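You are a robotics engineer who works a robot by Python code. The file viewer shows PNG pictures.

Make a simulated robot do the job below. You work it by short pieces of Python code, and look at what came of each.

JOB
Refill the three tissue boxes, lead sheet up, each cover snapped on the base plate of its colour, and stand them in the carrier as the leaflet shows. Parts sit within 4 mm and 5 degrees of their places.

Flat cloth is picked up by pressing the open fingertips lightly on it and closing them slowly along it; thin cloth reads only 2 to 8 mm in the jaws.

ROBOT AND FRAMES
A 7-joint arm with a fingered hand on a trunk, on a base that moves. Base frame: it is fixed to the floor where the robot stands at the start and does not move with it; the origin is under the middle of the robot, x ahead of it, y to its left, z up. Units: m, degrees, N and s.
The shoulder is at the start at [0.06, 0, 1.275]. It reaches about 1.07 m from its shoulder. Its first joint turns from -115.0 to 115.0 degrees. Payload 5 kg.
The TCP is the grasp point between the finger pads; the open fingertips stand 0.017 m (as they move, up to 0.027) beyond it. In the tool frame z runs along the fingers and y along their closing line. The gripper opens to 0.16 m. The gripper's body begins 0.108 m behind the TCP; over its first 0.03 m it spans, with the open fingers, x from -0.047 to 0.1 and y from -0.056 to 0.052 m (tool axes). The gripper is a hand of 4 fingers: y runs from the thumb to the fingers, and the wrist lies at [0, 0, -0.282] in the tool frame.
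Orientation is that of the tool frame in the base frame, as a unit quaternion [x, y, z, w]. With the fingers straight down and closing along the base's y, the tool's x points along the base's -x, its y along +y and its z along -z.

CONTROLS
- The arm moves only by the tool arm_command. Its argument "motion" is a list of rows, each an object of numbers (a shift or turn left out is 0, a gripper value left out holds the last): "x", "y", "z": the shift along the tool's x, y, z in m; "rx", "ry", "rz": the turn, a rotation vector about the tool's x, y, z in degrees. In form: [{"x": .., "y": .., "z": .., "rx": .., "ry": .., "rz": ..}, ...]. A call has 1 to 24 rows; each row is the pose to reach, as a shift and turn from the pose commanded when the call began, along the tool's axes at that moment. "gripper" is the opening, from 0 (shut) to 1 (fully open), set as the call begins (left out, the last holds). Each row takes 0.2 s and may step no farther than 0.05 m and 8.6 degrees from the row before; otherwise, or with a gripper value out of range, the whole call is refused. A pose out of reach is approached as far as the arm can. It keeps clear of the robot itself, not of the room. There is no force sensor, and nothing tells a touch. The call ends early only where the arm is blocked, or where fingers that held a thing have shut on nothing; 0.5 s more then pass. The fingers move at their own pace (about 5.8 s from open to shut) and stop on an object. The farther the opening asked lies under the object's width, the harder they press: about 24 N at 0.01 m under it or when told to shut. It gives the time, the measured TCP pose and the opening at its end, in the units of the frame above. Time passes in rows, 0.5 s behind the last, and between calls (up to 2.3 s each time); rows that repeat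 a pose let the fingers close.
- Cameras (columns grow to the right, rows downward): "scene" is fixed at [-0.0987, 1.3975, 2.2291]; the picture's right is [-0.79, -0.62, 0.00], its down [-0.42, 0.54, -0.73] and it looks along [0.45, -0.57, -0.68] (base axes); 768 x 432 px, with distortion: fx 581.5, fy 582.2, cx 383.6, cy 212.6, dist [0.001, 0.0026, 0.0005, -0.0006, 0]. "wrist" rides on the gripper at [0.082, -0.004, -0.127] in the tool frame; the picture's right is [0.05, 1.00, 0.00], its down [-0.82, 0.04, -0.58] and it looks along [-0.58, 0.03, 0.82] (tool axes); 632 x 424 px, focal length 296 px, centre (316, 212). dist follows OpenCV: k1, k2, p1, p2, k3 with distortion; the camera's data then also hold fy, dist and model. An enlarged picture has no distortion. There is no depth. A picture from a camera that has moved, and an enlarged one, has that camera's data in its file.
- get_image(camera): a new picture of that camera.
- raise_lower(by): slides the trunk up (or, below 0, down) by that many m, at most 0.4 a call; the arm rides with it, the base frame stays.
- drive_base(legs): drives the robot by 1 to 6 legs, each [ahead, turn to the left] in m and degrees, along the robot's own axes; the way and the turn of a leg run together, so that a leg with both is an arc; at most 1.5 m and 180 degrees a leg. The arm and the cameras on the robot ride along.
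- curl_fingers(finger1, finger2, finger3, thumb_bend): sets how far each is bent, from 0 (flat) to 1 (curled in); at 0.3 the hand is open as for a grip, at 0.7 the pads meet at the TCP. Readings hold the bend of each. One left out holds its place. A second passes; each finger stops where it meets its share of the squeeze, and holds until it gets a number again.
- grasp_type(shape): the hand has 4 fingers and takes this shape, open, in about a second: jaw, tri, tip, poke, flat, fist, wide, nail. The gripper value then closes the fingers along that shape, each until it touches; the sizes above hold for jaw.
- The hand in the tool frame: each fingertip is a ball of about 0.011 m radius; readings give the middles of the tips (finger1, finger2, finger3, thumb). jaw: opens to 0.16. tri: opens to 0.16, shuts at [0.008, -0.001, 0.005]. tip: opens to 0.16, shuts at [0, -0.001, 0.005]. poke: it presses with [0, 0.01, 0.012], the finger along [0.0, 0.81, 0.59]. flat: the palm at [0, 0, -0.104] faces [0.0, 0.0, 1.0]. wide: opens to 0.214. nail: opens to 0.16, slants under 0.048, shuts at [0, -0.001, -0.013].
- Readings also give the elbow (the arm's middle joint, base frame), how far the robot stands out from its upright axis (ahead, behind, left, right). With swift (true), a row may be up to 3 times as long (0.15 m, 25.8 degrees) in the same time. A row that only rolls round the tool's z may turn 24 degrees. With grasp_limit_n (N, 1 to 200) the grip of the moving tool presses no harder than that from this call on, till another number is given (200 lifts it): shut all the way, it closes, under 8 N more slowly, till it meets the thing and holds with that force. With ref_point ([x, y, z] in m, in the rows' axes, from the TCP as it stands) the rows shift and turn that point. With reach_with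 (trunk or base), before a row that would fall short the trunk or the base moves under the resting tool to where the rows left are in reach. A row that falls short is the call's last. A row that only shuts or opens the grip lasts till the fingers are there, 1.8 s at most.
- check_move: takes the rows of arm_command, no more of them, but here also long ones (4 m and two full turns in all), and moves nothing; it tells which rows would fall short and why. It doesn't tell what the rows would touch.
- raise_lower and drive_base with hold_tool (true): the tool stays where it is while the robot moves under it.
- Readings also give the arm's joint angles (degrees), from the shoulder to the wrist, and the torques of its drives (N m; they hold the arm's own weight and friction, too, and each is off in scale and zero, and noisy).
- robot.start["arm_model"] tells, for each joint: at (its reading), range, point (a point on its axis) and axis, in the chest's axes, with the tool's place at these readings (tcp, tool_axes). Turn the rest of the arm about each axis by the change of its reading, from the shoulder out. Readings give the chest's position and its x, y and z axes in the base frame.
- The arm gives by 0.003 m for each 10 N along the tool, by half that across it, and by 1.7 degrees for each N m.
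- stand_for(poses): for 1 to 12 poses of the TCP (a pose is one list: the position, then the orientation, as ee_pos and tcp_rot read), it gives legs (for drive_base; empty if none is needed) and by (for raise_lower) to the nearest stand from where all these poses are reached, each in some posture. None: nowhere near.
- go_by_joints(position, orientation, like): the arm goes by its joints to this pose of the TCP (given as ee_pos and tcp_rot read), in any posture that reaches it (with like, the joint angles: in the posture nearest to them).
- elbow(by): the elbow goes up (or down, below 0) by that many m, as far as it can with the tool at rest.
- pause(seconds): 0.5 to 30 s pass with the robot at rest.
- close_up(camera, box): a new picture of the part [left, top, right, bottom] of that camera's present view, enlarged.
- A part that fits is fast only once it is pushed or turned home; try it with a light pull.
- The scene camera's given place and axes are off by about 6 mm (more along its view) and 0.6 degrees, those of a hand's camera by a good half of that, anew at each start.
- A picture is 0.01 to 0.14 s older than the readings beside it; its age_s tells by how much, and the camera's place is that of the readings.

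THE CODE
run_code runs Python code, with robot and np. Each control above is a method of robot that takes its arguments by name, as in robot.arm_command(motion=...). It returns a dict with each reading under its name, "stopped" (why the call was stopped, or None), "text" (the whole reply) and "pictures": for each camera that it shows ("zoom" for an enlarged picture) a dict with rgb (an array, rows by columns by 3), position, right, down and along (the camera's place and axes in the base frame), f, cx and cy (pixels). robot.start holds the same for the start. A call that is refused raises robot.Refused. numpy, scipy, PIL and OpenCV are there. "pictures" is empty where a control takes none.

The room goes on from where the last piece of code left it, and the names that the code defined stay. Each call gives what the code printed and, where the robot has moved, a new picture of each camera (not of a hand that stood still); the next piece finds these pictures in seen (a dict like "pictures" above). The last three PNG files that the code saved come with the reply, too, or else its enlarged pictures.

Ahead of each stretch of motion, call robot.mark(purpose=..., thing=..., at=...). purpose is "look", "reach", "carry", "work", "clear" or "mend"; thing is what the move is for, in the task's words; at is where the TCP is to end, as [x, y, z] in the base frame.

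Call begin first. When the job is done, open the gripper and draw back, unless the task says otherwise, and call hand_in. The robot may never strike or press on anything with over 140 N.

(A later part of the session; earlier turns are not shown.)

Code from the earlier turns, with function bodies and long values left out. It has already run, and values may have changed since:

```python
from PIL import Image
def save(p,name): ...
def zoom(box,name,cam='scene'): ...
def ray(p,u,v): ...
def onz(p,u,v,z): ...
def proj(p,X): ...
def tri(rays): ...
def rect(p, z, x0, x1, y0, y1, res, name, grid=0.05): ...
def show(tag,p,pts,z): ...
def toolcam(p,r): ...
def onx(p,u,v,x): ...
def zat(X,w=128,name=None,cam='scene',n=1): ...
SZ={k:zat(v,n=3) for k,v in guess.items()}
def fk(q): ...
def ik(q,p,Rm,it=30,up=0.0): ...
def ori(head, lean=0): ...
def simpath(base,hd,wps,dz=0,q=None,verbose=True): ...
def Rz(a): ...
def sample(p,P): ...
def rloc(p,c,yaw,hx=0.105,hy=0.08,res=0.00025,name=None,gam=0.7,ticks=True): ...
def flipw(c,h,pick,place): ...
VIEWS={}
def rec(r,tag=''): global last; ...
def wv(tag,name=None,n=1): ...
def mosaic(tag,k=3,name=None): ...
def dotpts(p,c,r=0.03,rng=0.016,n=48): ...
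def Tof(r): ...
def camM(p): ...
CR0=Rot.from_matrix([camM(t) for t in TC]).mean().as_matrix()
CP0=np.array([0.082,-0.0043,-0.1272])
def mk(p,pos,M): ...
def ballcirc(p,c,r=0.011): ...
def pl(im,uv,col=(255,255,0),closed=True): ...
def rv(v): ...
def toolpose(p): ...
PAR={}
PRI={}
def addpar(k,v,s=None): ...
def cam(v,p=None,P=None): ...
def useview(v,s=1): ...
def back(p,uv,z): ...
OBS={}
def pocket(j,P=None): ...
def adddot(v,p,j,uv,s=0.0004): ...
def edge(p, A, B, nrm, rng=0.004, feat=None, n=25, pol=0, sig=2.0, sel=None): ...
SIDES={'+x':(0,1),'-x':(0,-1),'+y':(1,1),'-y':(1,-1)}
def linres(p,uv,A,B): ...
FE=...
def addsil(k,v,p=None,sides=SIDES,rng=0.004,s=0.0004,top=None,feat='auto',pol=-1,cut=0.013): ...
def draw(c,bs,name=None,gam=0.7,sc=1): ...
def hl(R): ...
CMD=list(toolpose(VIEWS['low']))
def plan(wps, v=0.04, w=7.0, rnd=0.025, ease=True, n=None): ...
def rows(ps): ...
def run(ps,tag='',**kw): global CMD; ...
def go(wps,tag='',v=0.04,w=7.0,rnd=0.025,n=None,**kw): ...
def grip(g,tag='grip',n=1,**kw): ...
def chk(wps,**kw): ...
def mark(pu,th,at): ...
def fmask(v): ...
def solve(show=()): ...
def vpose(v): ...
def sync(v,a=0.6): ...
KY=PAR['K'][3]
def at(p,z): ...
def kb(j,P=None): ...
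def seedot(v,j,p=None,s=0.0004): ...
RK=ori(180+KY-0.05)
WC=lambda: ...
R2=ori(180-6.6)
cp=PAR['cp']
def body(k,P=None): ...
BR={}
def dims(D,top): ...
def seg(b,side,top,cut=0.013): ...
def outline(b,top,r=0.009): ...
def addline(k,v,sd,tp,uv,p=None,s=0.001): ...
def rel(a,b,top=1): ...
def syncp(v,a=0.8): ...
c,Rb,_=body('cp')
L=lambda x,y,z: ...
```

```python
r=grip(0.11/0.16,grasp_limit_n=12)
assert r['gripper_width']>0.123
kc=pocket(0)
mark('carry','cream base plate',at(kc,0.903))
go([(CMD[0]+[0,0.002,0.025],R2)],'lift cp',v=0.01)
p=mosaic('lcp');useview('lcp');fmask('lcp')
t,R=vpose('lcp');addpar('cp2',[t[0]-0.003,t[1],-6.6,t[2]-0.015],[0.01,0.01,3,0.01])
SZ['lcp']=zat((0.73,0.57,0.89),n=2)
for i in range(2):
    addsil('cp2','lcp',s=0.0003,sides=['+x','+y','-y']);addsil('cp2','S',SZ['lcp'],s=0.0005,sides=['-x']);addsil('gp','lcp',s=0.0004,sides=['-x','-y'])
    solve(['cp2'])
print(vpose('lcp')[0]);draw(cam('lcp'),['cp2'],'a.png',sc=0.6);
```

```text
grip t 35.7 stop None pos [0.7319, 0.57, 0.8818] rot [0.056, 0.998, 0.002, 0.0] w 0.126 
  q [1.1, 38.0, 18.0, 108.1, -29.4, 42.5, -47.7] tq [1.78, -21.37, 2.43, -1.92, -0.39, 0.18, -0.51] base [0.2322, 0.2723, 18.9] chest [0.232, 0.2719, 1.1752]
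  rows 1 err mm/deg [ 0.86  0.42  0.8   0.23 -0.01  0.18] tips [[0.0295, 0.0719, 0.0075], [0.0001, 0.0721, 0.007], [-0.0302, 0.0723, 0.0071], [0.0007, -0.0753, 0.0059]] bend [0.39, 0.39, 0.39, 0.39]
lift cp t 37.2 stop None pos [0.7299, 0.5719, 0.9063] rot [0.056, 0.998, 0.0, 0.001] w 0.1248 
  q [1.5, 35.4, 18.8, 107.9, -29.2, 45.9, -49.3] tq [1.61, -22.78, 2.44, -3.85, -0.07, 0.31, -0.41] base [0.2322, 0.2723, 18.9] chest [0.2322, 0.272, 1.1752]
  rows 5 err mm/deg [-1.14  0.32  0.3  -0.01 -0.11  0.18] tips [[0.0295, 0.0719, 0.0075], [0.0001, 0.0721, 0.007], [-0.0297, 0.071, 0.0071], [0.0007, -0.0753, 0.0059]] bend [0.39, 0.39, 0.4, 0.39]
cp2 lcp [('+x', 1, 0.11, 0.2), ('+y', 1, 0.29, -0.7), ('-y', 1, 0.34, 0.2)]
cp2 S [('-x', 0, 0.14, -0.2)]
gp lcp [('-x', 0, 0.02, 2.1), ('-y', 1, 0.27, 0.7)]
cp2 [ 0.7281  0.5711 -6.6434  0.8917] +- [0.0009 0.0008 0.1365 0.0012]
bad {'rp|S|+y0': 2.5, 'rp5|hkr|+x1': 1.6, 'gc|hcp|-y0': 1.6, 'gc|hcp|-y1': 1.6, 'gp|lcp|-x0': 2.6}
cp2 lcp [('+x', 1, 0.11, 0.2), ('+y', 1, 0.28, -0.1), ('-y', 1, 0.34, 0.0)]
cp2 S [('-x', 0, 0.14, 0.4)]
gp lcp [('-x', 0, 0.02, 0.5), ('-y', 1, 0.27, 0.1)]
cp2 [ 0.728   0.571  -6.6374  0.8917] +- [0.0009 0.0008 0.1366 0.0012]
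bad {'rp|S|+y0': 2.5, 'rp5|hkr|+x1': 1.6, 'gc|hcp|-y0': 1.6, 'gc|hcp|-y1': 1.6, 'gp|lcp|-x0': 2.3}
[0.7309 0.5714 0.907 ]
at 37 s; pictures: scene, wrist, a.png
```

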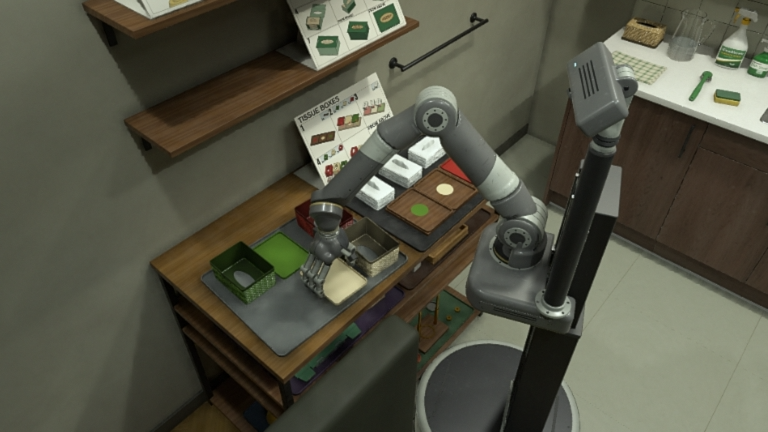

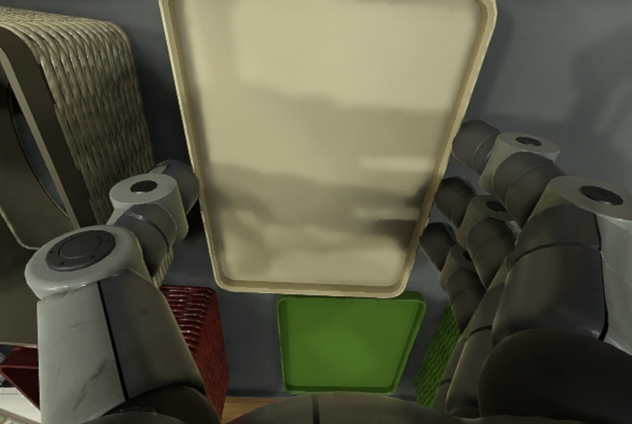

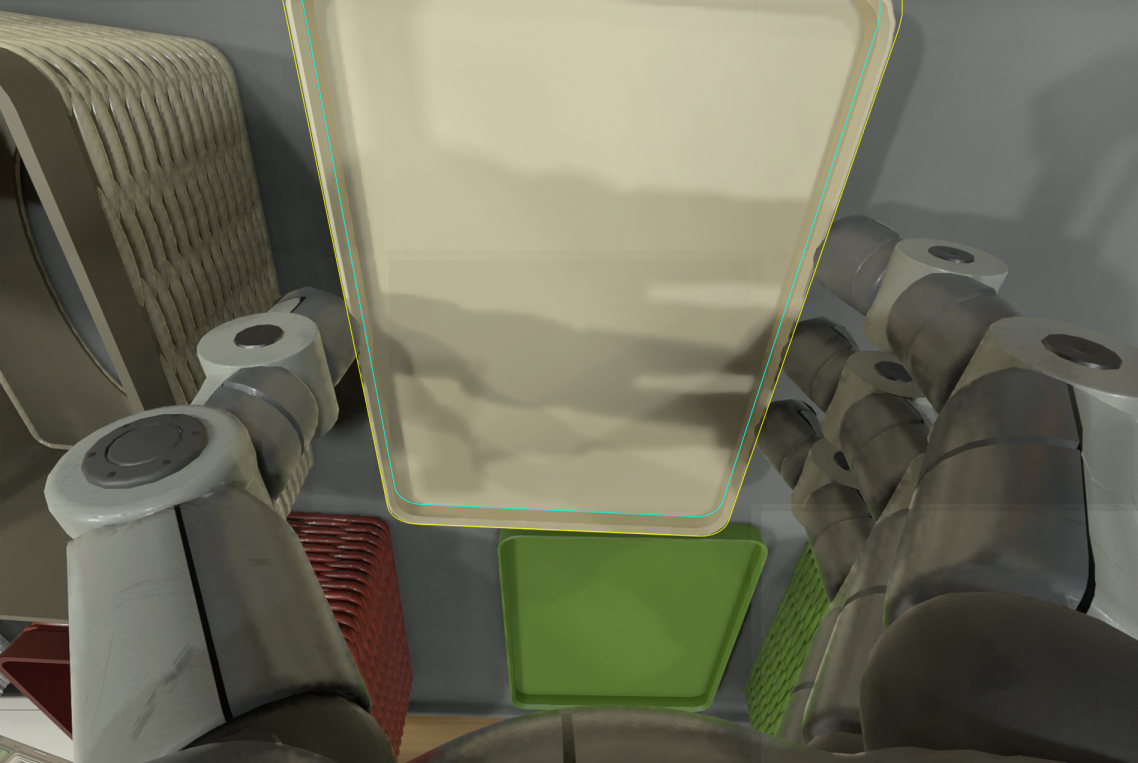

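```python
OBS.pop('gp|lcp|-x0')
syncp('lcp')
tg=kc+[0.003,0.0003,0];RK=ori(180+KY)
go([((0.731,0.575,1.005),R2),(at(tg+[0,0.06,0],0.985),RK),(at(tg,0.955),RK),(at(tg,0.914),RK)],'carry cp',v=0.045,rnd=0.02)
p=mosaic('hkc');useview('hkc');fmask('hkc');SZ['hkc']=zat(at(kc,0.88),n=2)
t,R=vpose('hkc');addpar('cp3',[t[0]-0.003,t[1],KY,t[2]-0.0153],[0.01,0.01,3,0.01])
for i in range(2):
    addsil('cp3','hkc',s=0.0003,sides=['+x','+y','-y'],feat=FE['l'],rng=0.002);addsil('cp3','S',SZ['hkc'],s=0.0005,sides=['-x'],top=1,feat=FE['l'],rng=0.003);addsil('cp3','S',SZ['hkc'],s=0.0005,sides=['-y'],top=1,feat=FE['l'],rng=0.003)
    if i==0: seedot('hkc',1);addsil('s2','hkc',s=0.001,sides=['+y','-y'])
    solve(['cp3'])
print(pocket(0),vpose('hkc')[0])
draw(cam('hkc'),['cp3','s2'],'a.png',sc=0.6);draw(cam('S',SZ['hkc']),['cp3',kb(0)],'b.png',sc=1.5);
```

```text
syncp [-0.1 -0.1  1. ]
carry cp t 41.2 stop None pos [0.7056, 0.0006, 0.9137] rot [0.027, 1.0, -0.002, -0.001] w 0.1247 
  q [58.4, 31.6, 5.8, 111.0, -16.6, 43.8, -128.8] tq [1.42, -22.68, 0.19, -3.82, -0.09, 0.16, -0.43] base [0.2322, 0.2723, 18.9] chest [0.2321, 0.2718, 1.1752]
  rows 18 err mm/deg [ 2.28  0.27 -0.3  -0.23  0.12  0.04] tips [[0.0295, 0.0719, 0.0075], [0.0001, 0.0721, 0.007], [-0.0297, 0.071, 0.0071], [0.0007, -0.0753, 0.0059]] bend [0.39, 0.39, 0.4, 0.39]
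cp3 hkc [('+x', 1, 0.6, 0.1), ('+y', 1, 0.73, -0.8), ('-y', 1, 0.8, 0.5)]
cp3 S [('-x', 1, 0.29, -0.5)]
cp3 S [('-y', 1, 0.2, 1.4)]
[0.7091 0.144  0.8794] 0.03087 27 0.00036
s2 hkc [('+y', 1, 1.05, -1.3), ('-y', 1, 1.0, -0.3)]
cp3 [ 0.7018  0.0006 -3.38    0.8992] +- [0.0008 0.0007 0.1305 0.0011]
bad {'rp|S|+y0': 2.4, 'gc|hcp|-y1': 1.6, 'cp3|S|-y1': 1.9, 'dothkc1': 1.7}
cp3 hkc [('+x', 1, 0.59, -0.1), ('+y', 1, 0.76, -0.2), ('-y', 1, 0.81, -0.4)]
cp3 S [('-x', 1, 0.29, -0.2)]
cp3 S [('-y', 1, 0.2, 1.3)]
cp3 [ 0.7019  0.0006 -3.3597  0.8991] +- [0.0008 0.0007 0.1307 0.0011]
bad {'rp|S|+y0': 2.4, 'gc|hcp|-y1': 1.6, 'dothkc1': 1.7, 'cp3|S|-y1': 1.8}
[ 0.7002 -0.0006  0.8794] [0.7052 0.0015 0.9139]
at 41 s; pictures: scene, wrist, a.png, b.png
```

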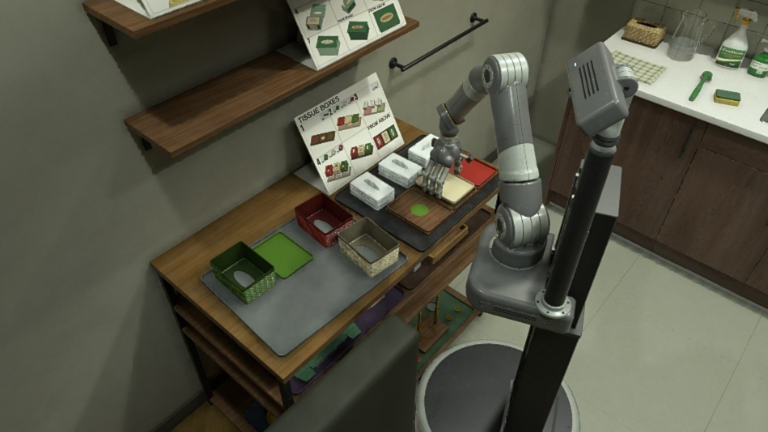

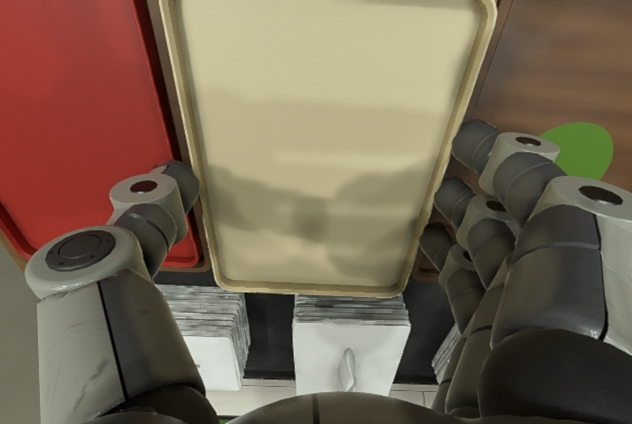

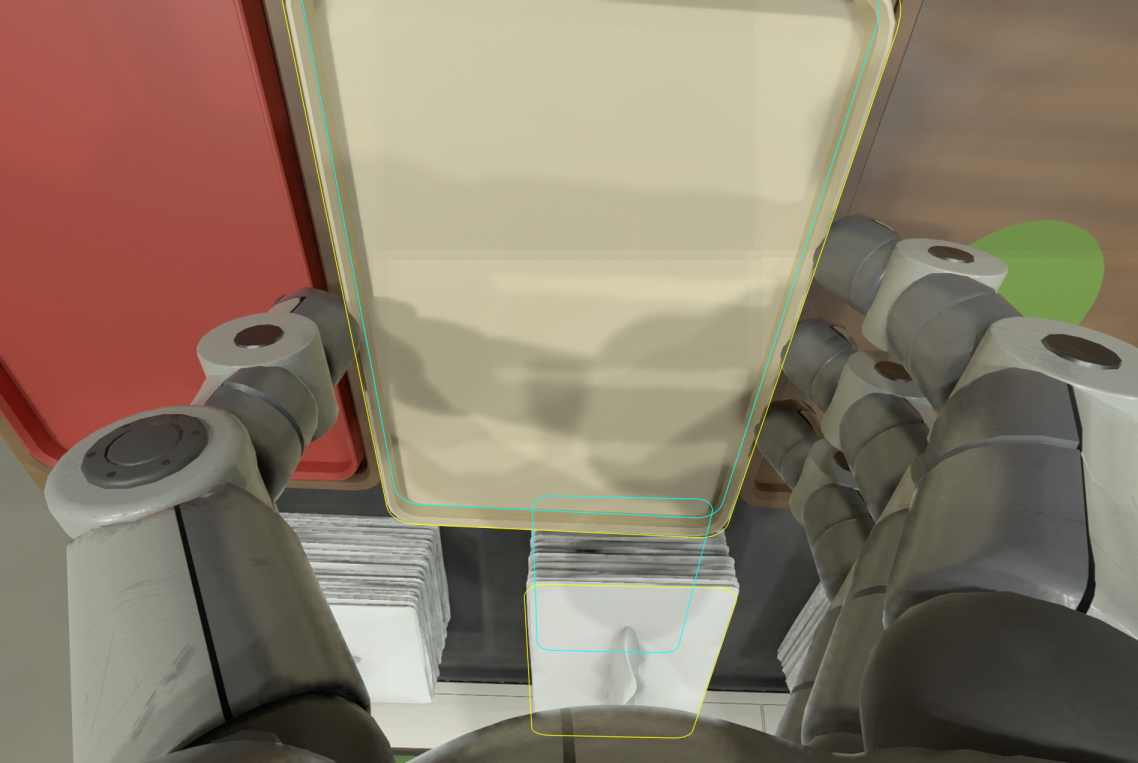

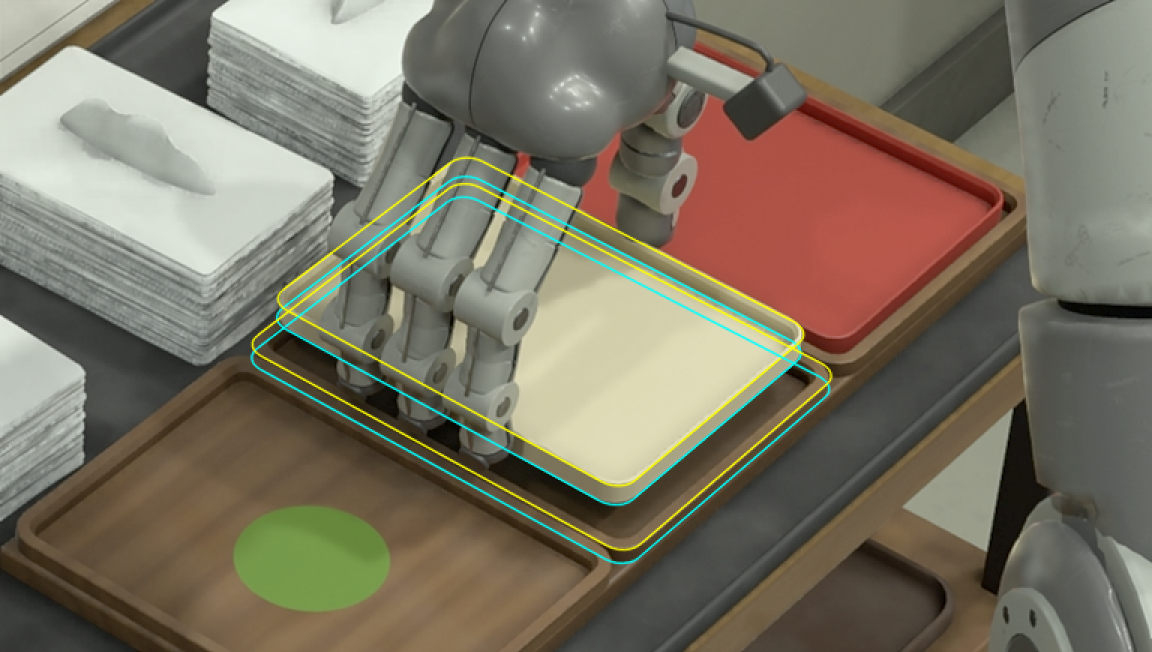

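```python
OBS.pop('dothkc1');solve(['cp3']);d=pocket(0)[:2]-PAR['cp3'][:2];print(d)
syncp('hkc',1.0);RK=ori(180+KY+0.1)
go([(CMD[0]+[d[0],d[1],-0.004],RK),(CMD[0]+[d[0],d[1],-0.0112],RK)],'set cp',v=0.008,rnd=0.002)
mark('clear','cream base plate',CMD[0]+[0,0,0.03])
grip(0.132/0.16,'open')
p=mosaic('pcp');useview('pcp');fmask('pcp');SZ['pcp']=zat(at(kc,0.88),n=2)
kc=pocket(0);addpar('cp6',[kc[0],kc[1],KY,0.8792],[0.01,0.01,3,0.01])
draw(cam('pcp'),['cp6','rp6',kb(0)],'a.png',sc=0.7);draw(cam('S',SZ['pcp']),['cp6','rp6'],'b.png',sc=1.5);
rloc(cam('S',SZ['gp']),at(PAR['gp'],0.875),PAR['gp'][2],hx=0.125,hy=0.1,name='c.png');
```

```text
cp3 [ 0.7028 -0.0006 -3.3271  0.8985] +- [0.0008 0.0008 0.1319 0.0011]
bad {'rp|S|+y0': 2.5, 'rp5|hkr|+x1': 1.6, 'gc|hcp|-y0': 1.6, 'gc|hcp|-y1': 1.6}
[-0.0025  0.0006]
syncp [ 2.  -0.1  0. ]
set cp t 42.3 stop None pos [0.7017, 0.0003, 0.9038] rot [0.027, 1.0, -0.001, 0.0] w 0.1236 
  q [58.6, 32.5, 5.7, 111.5, -16.3, 42.1, -128.4] tq [1.99, -21.0, 0.73, -2.55, -0.12, 0.23, -0.43] base [0.2322, 0.2723, 18.9] chest [0.232, 0.2717, 1.1753]
  rows 4 err mm/deg [-1.17 -0.56  0.96 -0.11  0.   -0.06] tips [[0.0293, 0.0718, 0.0065], [-0.0001, 0.0722, 0.0063], [-0.0297, 0.071, 0.0071], [0.0007, -0.0753, 0.0059]] bend [0.39, 0.39, 0.4, 0.39]
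open t 43.4 stop None pos [0.7016, 0.0023, 0.9044] rot [0.027, 1.0, -0.003, -0.001] w 0.131 
  q [58.3, 32.5, 5.6, 111.6, -16.5, 41.9, -128.0] tq [1.32, -21.74, -0.54, -2.45, -0.61, -0.06, -0.5] base [0.2322, 0.2723, 18.9] chest [0.2321, 0.272, 1.1752]
  rows 1 err mm/deg [-1.27  1.44  1.56 -0.34  0.12 -0.06] tips [[0.0298, 0.0757, 0.0054], [0.0003, 0.0759, 0.007], [-0.0299, 0.0763, 0.0068], [0.0005, -0.0779, 0.0056]] bend [0.37, 0.37, 0.37, 0.37]
at 43 s; pictures: scene, wrist, a.png, b.png, c.png
```

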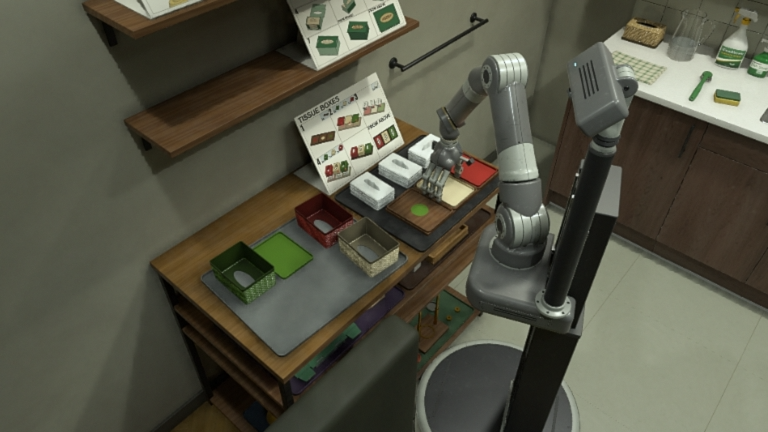

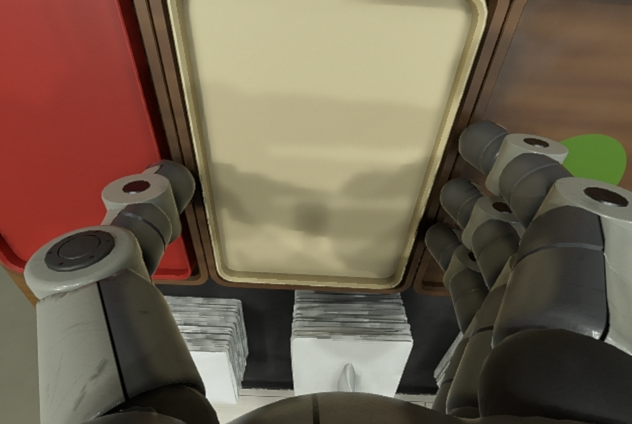

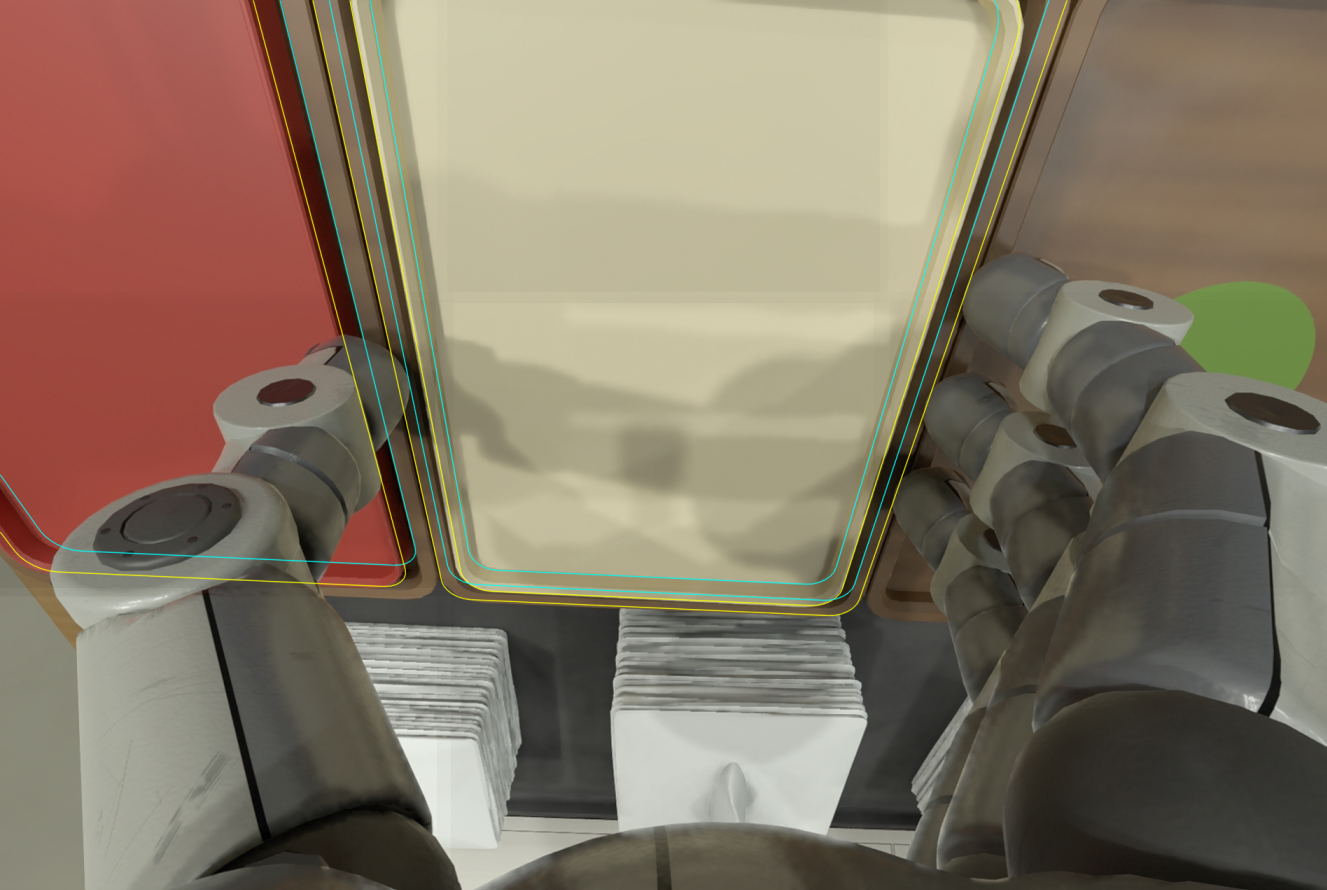

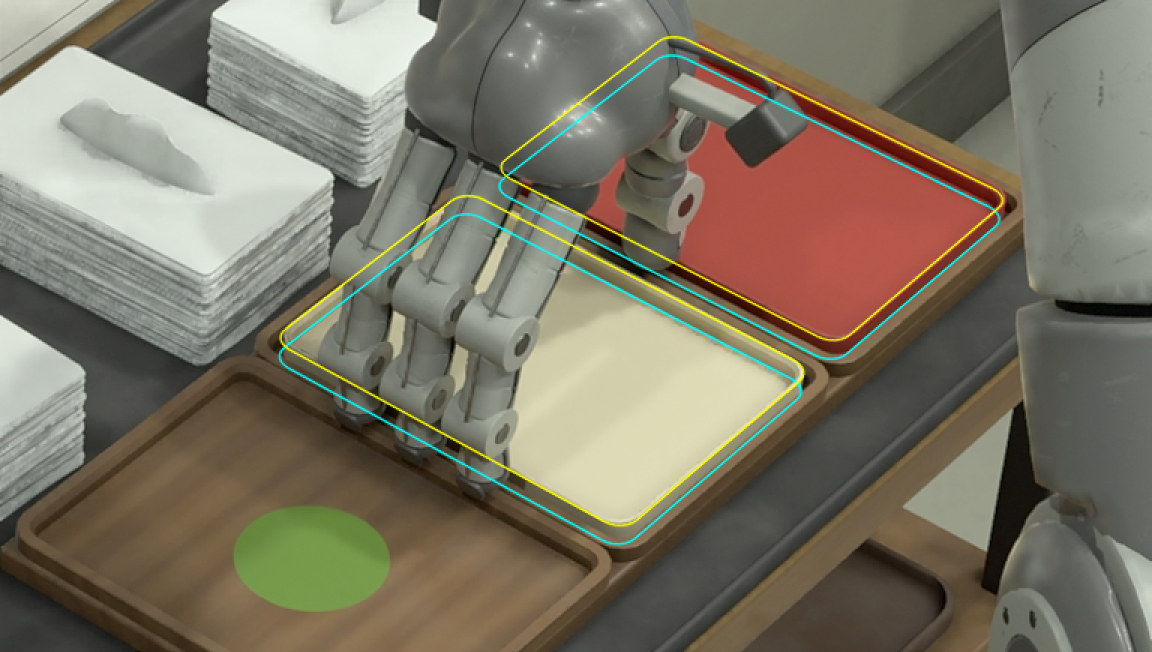

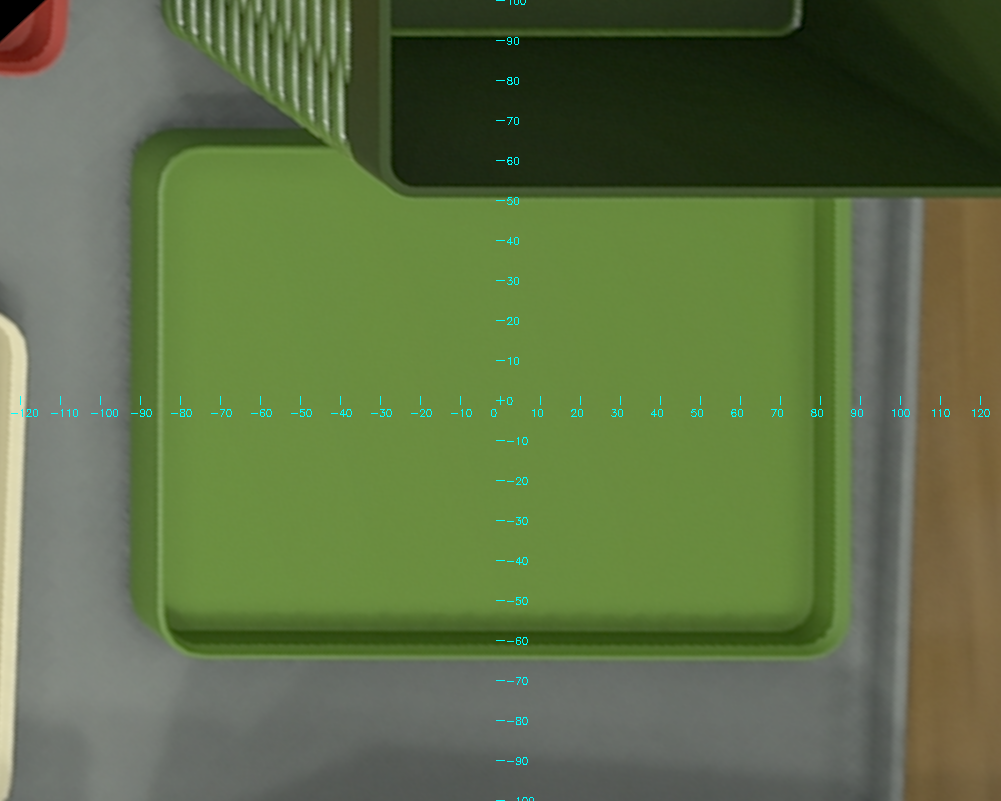

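```python
c,Rb,_=body('gp');L=lambda x,y,z:at(c+Rb@[x,y,0],z);R3=ori(180+PAR['gp'][2])
mark('reach','green base plate',L(0,-0.0165,0.882))
go([(at(CMD[0],0.99),RK),(L(-0.02,-0.06,0.99),R3),(L(0,-0.018,0.985),R3),(L(0,-0.018,0.968),R3)],'hover gp',v=0.047,rnd=0.02,gripper=0.136/0.16)
p=mosaic('hgp');useview('hgp');fmask('hgp')
addsil('gp','hgp',s=0.0003,sides=['+x','+y','-y'])
solve(['gp','T'])
draw(cam('hgp'),['gp','rc','gc'],'a.png',sc=0.8);
```

```text
hover gp t 47.3 stop None pos [0.9337, 0.568, 0.9664] rot [0.04, 0.999, -0.001, 0.001] w 0.1361 
  q [1.8, 52.5, 11.8, 63.4, -32.1, 76.8, -78.3] tq [2.09, -31.48, 1.94, -5.82, -0.07, 0.07, -0.51] base [0.2322, 0.2723, 18.9] chest [0.2321, 0.272, 1.1752]
  rows 17 err mm/deg [-2.88 -0.04 -1.6  -0.12 -0.11  0.02] tips [[0.0304, 0.0783, 0.0052], [0.0006, 0.0793, 0.0075], [-0.0298, 0.0779, 0.0073], [0.0005, -0.0811, 0.0037]] bend [0.36, 0.36, 0.36, 0.36]
gp hgp [('+x', 1, 0.23, -0.6), ('+y', 1, 0.32, -0.4), ('-y', 1, 0.31, 0.4)]
gp [ 0.9379  0.5859 -4.6073] +- [0.0008 0.0007 0.0911]
T [0.8669] +- [0.001]
bad {'rp|S|+y0': 2.5, 'gp|S|-y1': 1.6, 'rp5|hkr|+x1': 1.6, 'gc|hcp|-y0': 1.6, 'gc|hcp|-y1': 1.6}
at 47 s; pictures: scene, wrist, a.png
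```

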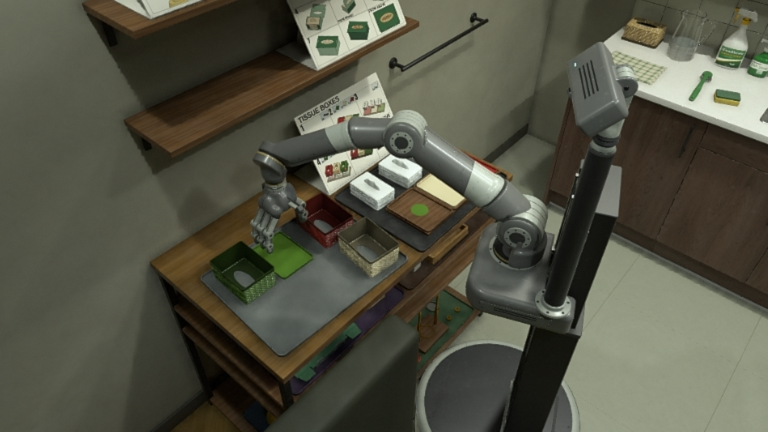

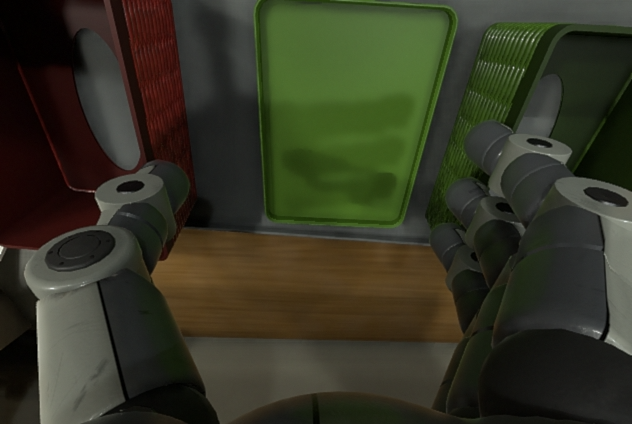

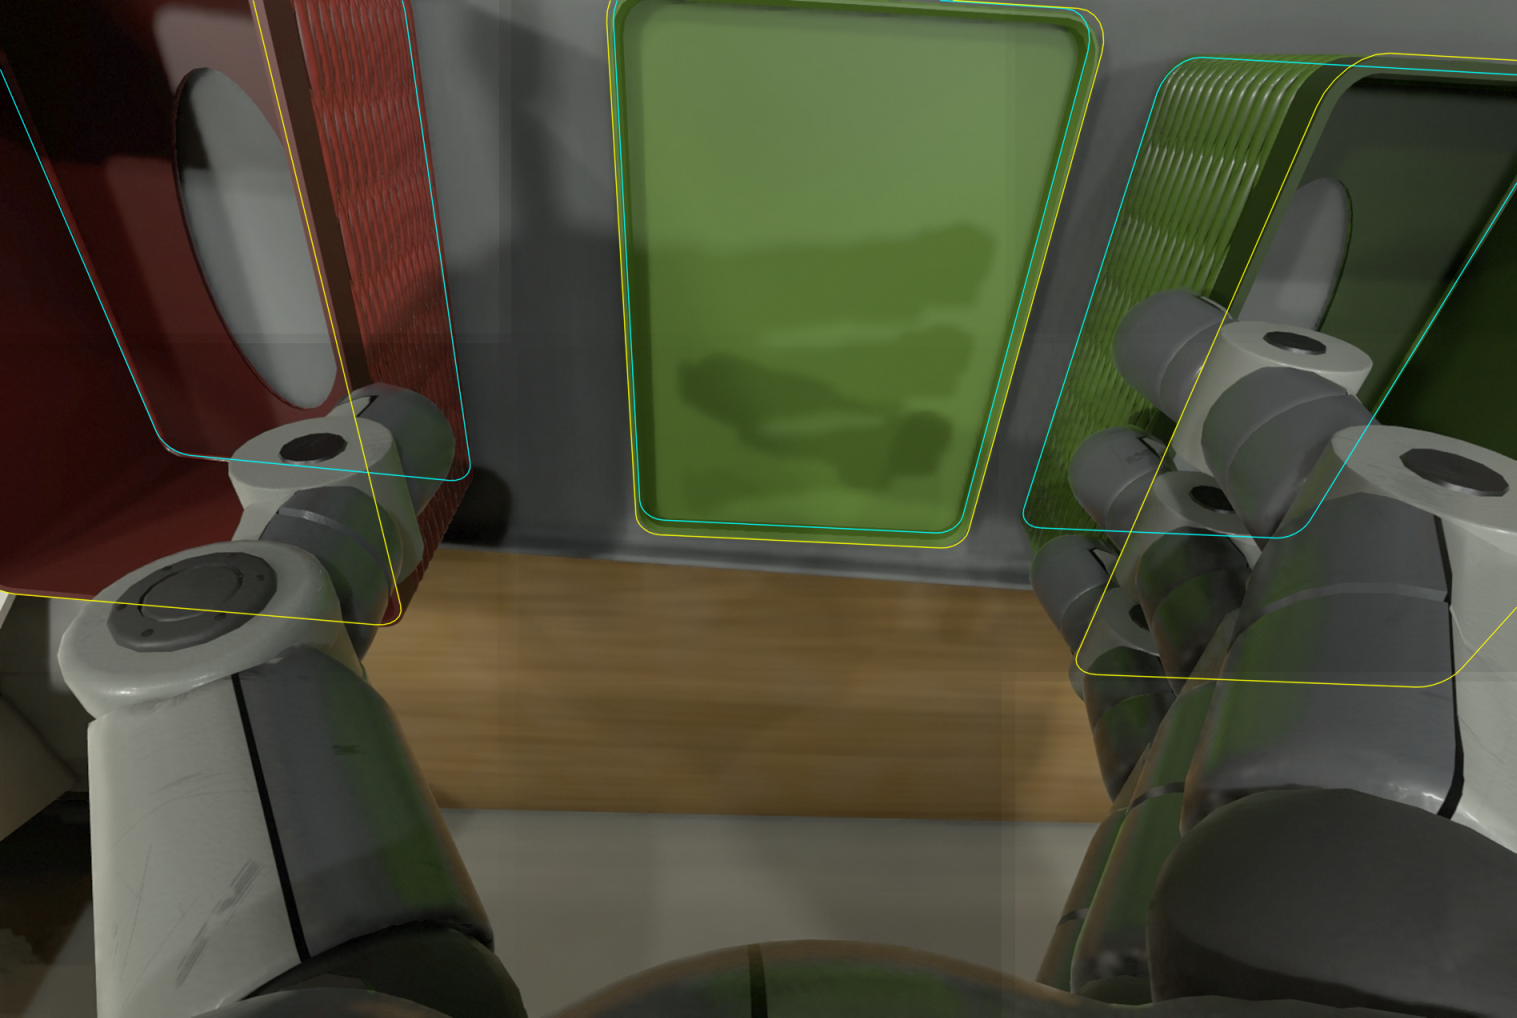

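```python
addsil('gc','hgp',s=0.0004,sides=['-y','-x'],top=1,feat=None,rng=0.0012);addsil('rc','hgp',s=0.0004,sides=['+y'],top=1,feat=FE['l'],rng=0.0015)
addsil('gc','hgp',s=0.0007,sides=['-y'],top=0,rng=0.002);addsil('rc','hgp',s=0.0007,sides=['+y'],top=0,rng=0.002)
solve(['gc','rc','DC','tap'])
print('gc in gp',rel('gp','gc')[[20,21]],rel('gp','gc',0)[[20,21]]);print('rc in gp',rel('gp','rc')[[6,7]],body('gp')[2])
syncp('hgp',1.0)
c,Rb,_=body('gp')
go([(L(0,-0.018,0.898),R3)],'down gp',v=0.02)
rec(robot.curl_fingers(finger1=0.3,finger2=0.3,finger3=0.3),'spread');print(last['fingertips'],last['shape'])
p=mosaic('dgp');useview('dgp');fmask('dgp')
addsil('gp','dgp',s=0.0003,sides=['+x','+y','-y']);solve();t,R=vpose('dgp');print(t,(t+np.array(last['fingertips'])@R.T-body('gp')[0])@Rb)
draw(cam('dgp'),['gp','rc','gc'],'a.png',sc=0.7);
```

```text
gc hgp [('-y', 1, 0.72, -0.7), ('-x', 1, 0.53, -0.6)]
rc hgp [('+y', 1, 0.34, 1.3)]
gc hgp [('-y', 0, 0.24, 0.3)]
rc hgp [('+y', 0, 0.3, 1.3)]
gc [ 0.9511  0.729  -4.346 ] +- [0.0009 0.0008 0.1782]
rc [ 0.9138  0.4073 -8.2146] +- [0.001  0.0009 0.1974]
DC [0.1671 0.1222 0.0737] +- [0.001  0.0009 0.0013]
tap [0.0037] +- [0.0004]
bad {'rp|S|+y0': 2.6, 'gp|S|-y1': 1.8, 'rp5|hkr|+x1': 1.6, 'rc|S|+y1': 2.0, 'gc|hcp|-y0': 1.7, 'gc|hcp|-y1': 1.9}
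gc in gp [[-0.0725  0.0825  0.0733]
 [ 0.0765  0.0832  0.0733]] [[-0.0688  0.0862  0.    ]
 [ 0.0728  0.0868  0.    ]]
rc in gp [[ 0.0686 -0.1235  0.0735]
 [-0.0801 -0.1141  0.0735]] [0.173  0.1278 0.0097]
syncp [-2.3 -0.9 -0.9]
down gp t 48.7 stop None pos [0.9378, 0.5685, 0.8994] rot [0.04, 0.999, 0.0, 0.002] w 0.1361 
  q [1.6, 58.1, 11.6, 63.4, -31.0, 69.9, -75.3] tq [2.04, -32.74, 2.08, -5.77, -0.04, 0.06, -0.42] base [0.2322, 0.2723, 18.9] chest [0.2322, 0.272, 1.1752]
  rows 6 err mm/deg [ 1.36  0.59  1.4  -0.01 -0.23  0.02] tips [[0.0304, 0.0783, 0.0052], [0.0006, 0.0793, 0.0075], [-0.0298, 0.0779, 0.0073], [0.0005, -0.0811, 0.0037]] bend [0.36, 0.36, 0.36, 0.36]
spread t 50.0 stop None pos [0.9378, 0.5684, 0.8993] rot [0.04, 0.999, 0.0, 0.002] w 0.1502 
  q [1.6, 58.1, 11.7, 63.4, -30.9, 69.9, -75.3] tq [1.45, -31.49, 1.27, -4.7, -0.14, 0.19, -0.42] base [0.2322, 0.2723, 18.9] chest [0.2322, 0.272, 1.1752]
[[0.0297, 0.0813, 0.0086], [0.0, 0.0821, 0.0077], [-0.0297, 0.0838, 0.0081], [0.0005, -0.0811, 0.0037]] fingers
gp dgp [('+x', 1, 0.25, 0.7), ('+y', 1, 0.38, -0.3), ('-y', 1, 0.37, 0.6)]
bad {'rp|S|+y0': 2.6, 'gp|S|-y1': 1.9, 'rp5|hkr|+x1': 1.6, 'rc|S|+y1': 2.0, 'gc|hcp|-y0': 1.7, 'gc|hcp|-y1': 1.9}
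[0.9383 0.569  0.8988] [[-0.0279  0.0646  0.0232]
 [ 0.0018  0.0654  0.0242]
 [ 0.0315  0.0671  0.024 ]
 [ 0.0011 -0.0978  0.0283]]
at 50 s; pictures: scene, wrist, a.png
```

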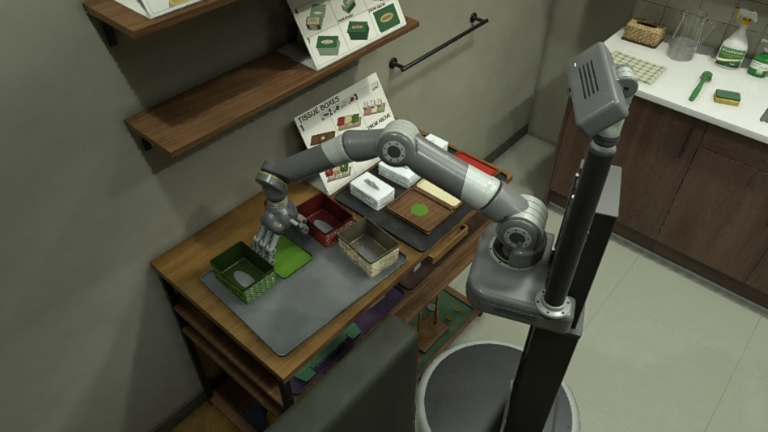

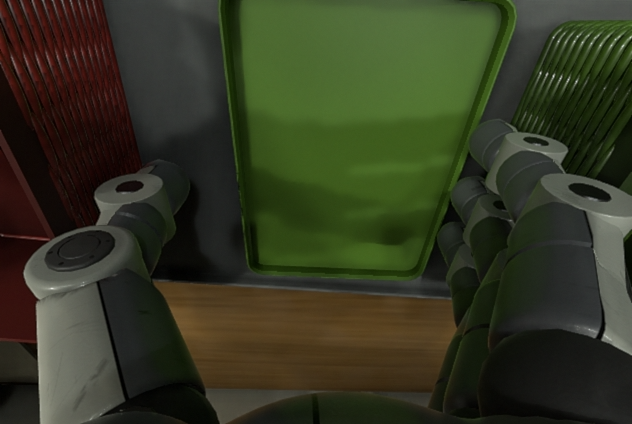

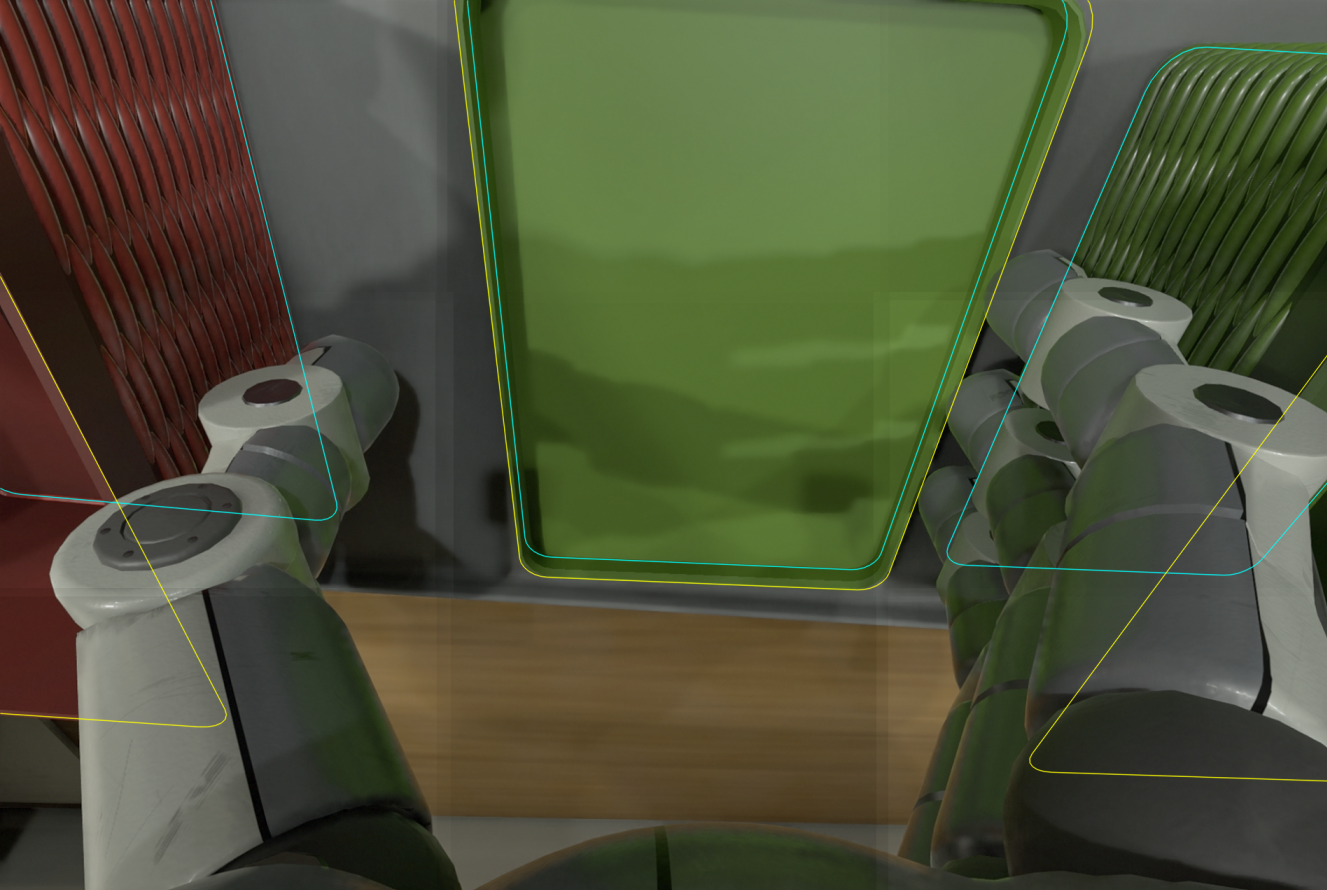

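```python
print(last['text'])
p=zat((0.95,0.68,0.92),w=100);draw(cam('S',p),['gc','gp'],'a.png',sc=1.5)
zoom([450,90,632,260],'b.png','wrist');
r=robot.get_image(camera='wrist');print({k:v for k,v in r.items() if k!='pictures'})
```

```text
t: 50.0
ee_pos: [0.9378, 0.5684, 0.8993]
tcp_rot: [0.04, 0.999, 0.0, 0.002]
gripper_width: 0.1502
shape: fingers
bend: [0.34, 0.34, 0.33, 0.36]
fingertips: [[0.0297, 0.0813, 0.0086], [0.0, 0.0821, 0.0077], [-0.0297, 0.0838, 0.0081], [0.0005, -0.0811, 0.0037]]
joint angles: [1.6, 58.1, 11.7, 63.4, -30.9, 69.9, -75.3]
joint torques: [1.45, -31.49, 1.27, -4.7, -0.14, 0.19, -0.42]
elbow: [0.6218, 0.4012, 1.343]
trunk travel left (down, up): [-0.784, 0.206]
robot x, y, heading: [0.2322, 0.2723, 18.9]
stands out: [0.841, 0.302, 0.345, 0.345]
chest position: [0.2322, 0.272, 1.1752]
chest axes: [[0.9466, 0.3224, -0.0001], [-0.3224, 0.9466, -0.0001], [0.0001, 0.0001, 1.0]]
{'stopped': None, 'text': 'taken', 'taken': ''}
at 50 s; pictures: a.png, b.png
```

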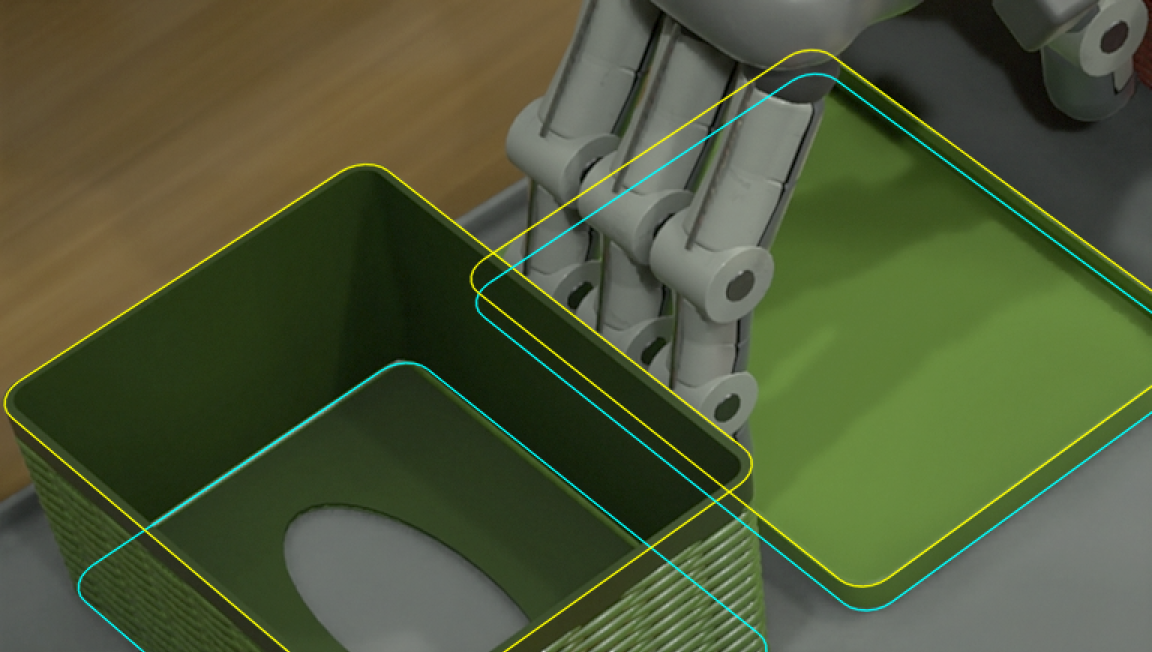

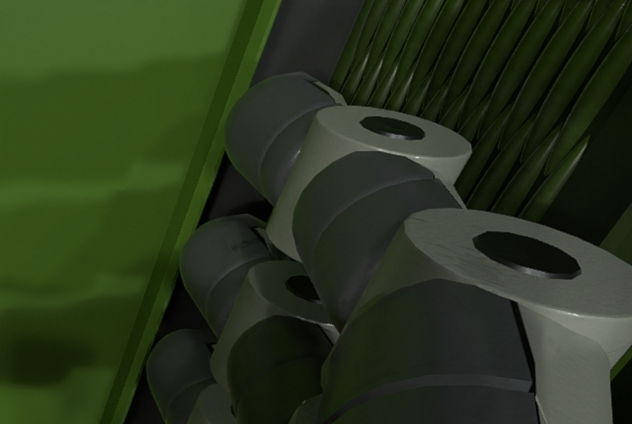

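```python
syncp('dgp',1.0);c,Rb,_=body('gp')
go([(L(0,-0.0078,0.894),R3),(L(0,-0.0078,0.8816),R3)],'down gp',v=0.008,rnd=0.002)
p=mosaic('dgp2');useview('dgp2');fmask('dgp2')
addsil('rc','dgp2',s=0.0007,sides=['+y'],top=0,rng=0.003)
addsil('gp','dgp2',s=0.0003,sides=['+x','+y','-y']);solve();t,R=vpose('dgp2');print(t,(t+np.array(last['fingertips'])@R.T-body('gp')[0])@Rb)
draw(cam('dgp2'),['gp','rc','gc'],'a.png',sc=0.7);
```

```text
syncp [1.8 1.1 0.8]
down gp t 51.5 stop None pos [0.9361, 0.5765, 0.8811] rot [0.04, 0.999, 0.0, 0.002] w 0.1591 
  q [0.9, 59.8, 11.6, 62.8, -30.8, 68.5, -74.0] tq [1.58, -31.9, 2.27, -5.27, -0.21, 0.18, -0.46] base [0.2322, 0.2723, 18.9] chest [0.2321, 0.272, 1.1752]
  rows 5 err mm/deg [-1.24 -1.5  -0.5  -0.01 -0.23  0.02] tips [[0.0303, 0.0904, 0.0071], [-0.0001, 0.0934, 0.005], [-0.0297, 0.0914, 0.0055], [0.0005, -0.0811, 0.0037]] bend [0.3, 0.28, 0.3, 0.34]
rc dgp2 [('+y', 0, 0.27, -0.6)]
gp dgp2 [('+x', 1, 0.25, 0.4), ('+y', 1, 0.4, -1.1), ('-y', 1, 0.41, 0.9)]
bad {'rp|S|+y0': 2.7, 'gp|S|-y1': 1.9, 'rp5|hkr|+x1': 1.6, 'rc|S|+y1': 2.0, 'gc|hcp|-y0': 1.7, 'gc|hcp|-y1': 1.8}
[0.9362 0.5776 0.8813] [[-0.0314  0.0822  0.0072]
 [-0.001   0.0852  0.0094]
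 [ 0.0286  0.0832  0.009 ]
 [-0.0017 -0.0893  0.0108]]
at 51 s; pictures: scene, wrist, a.png
```

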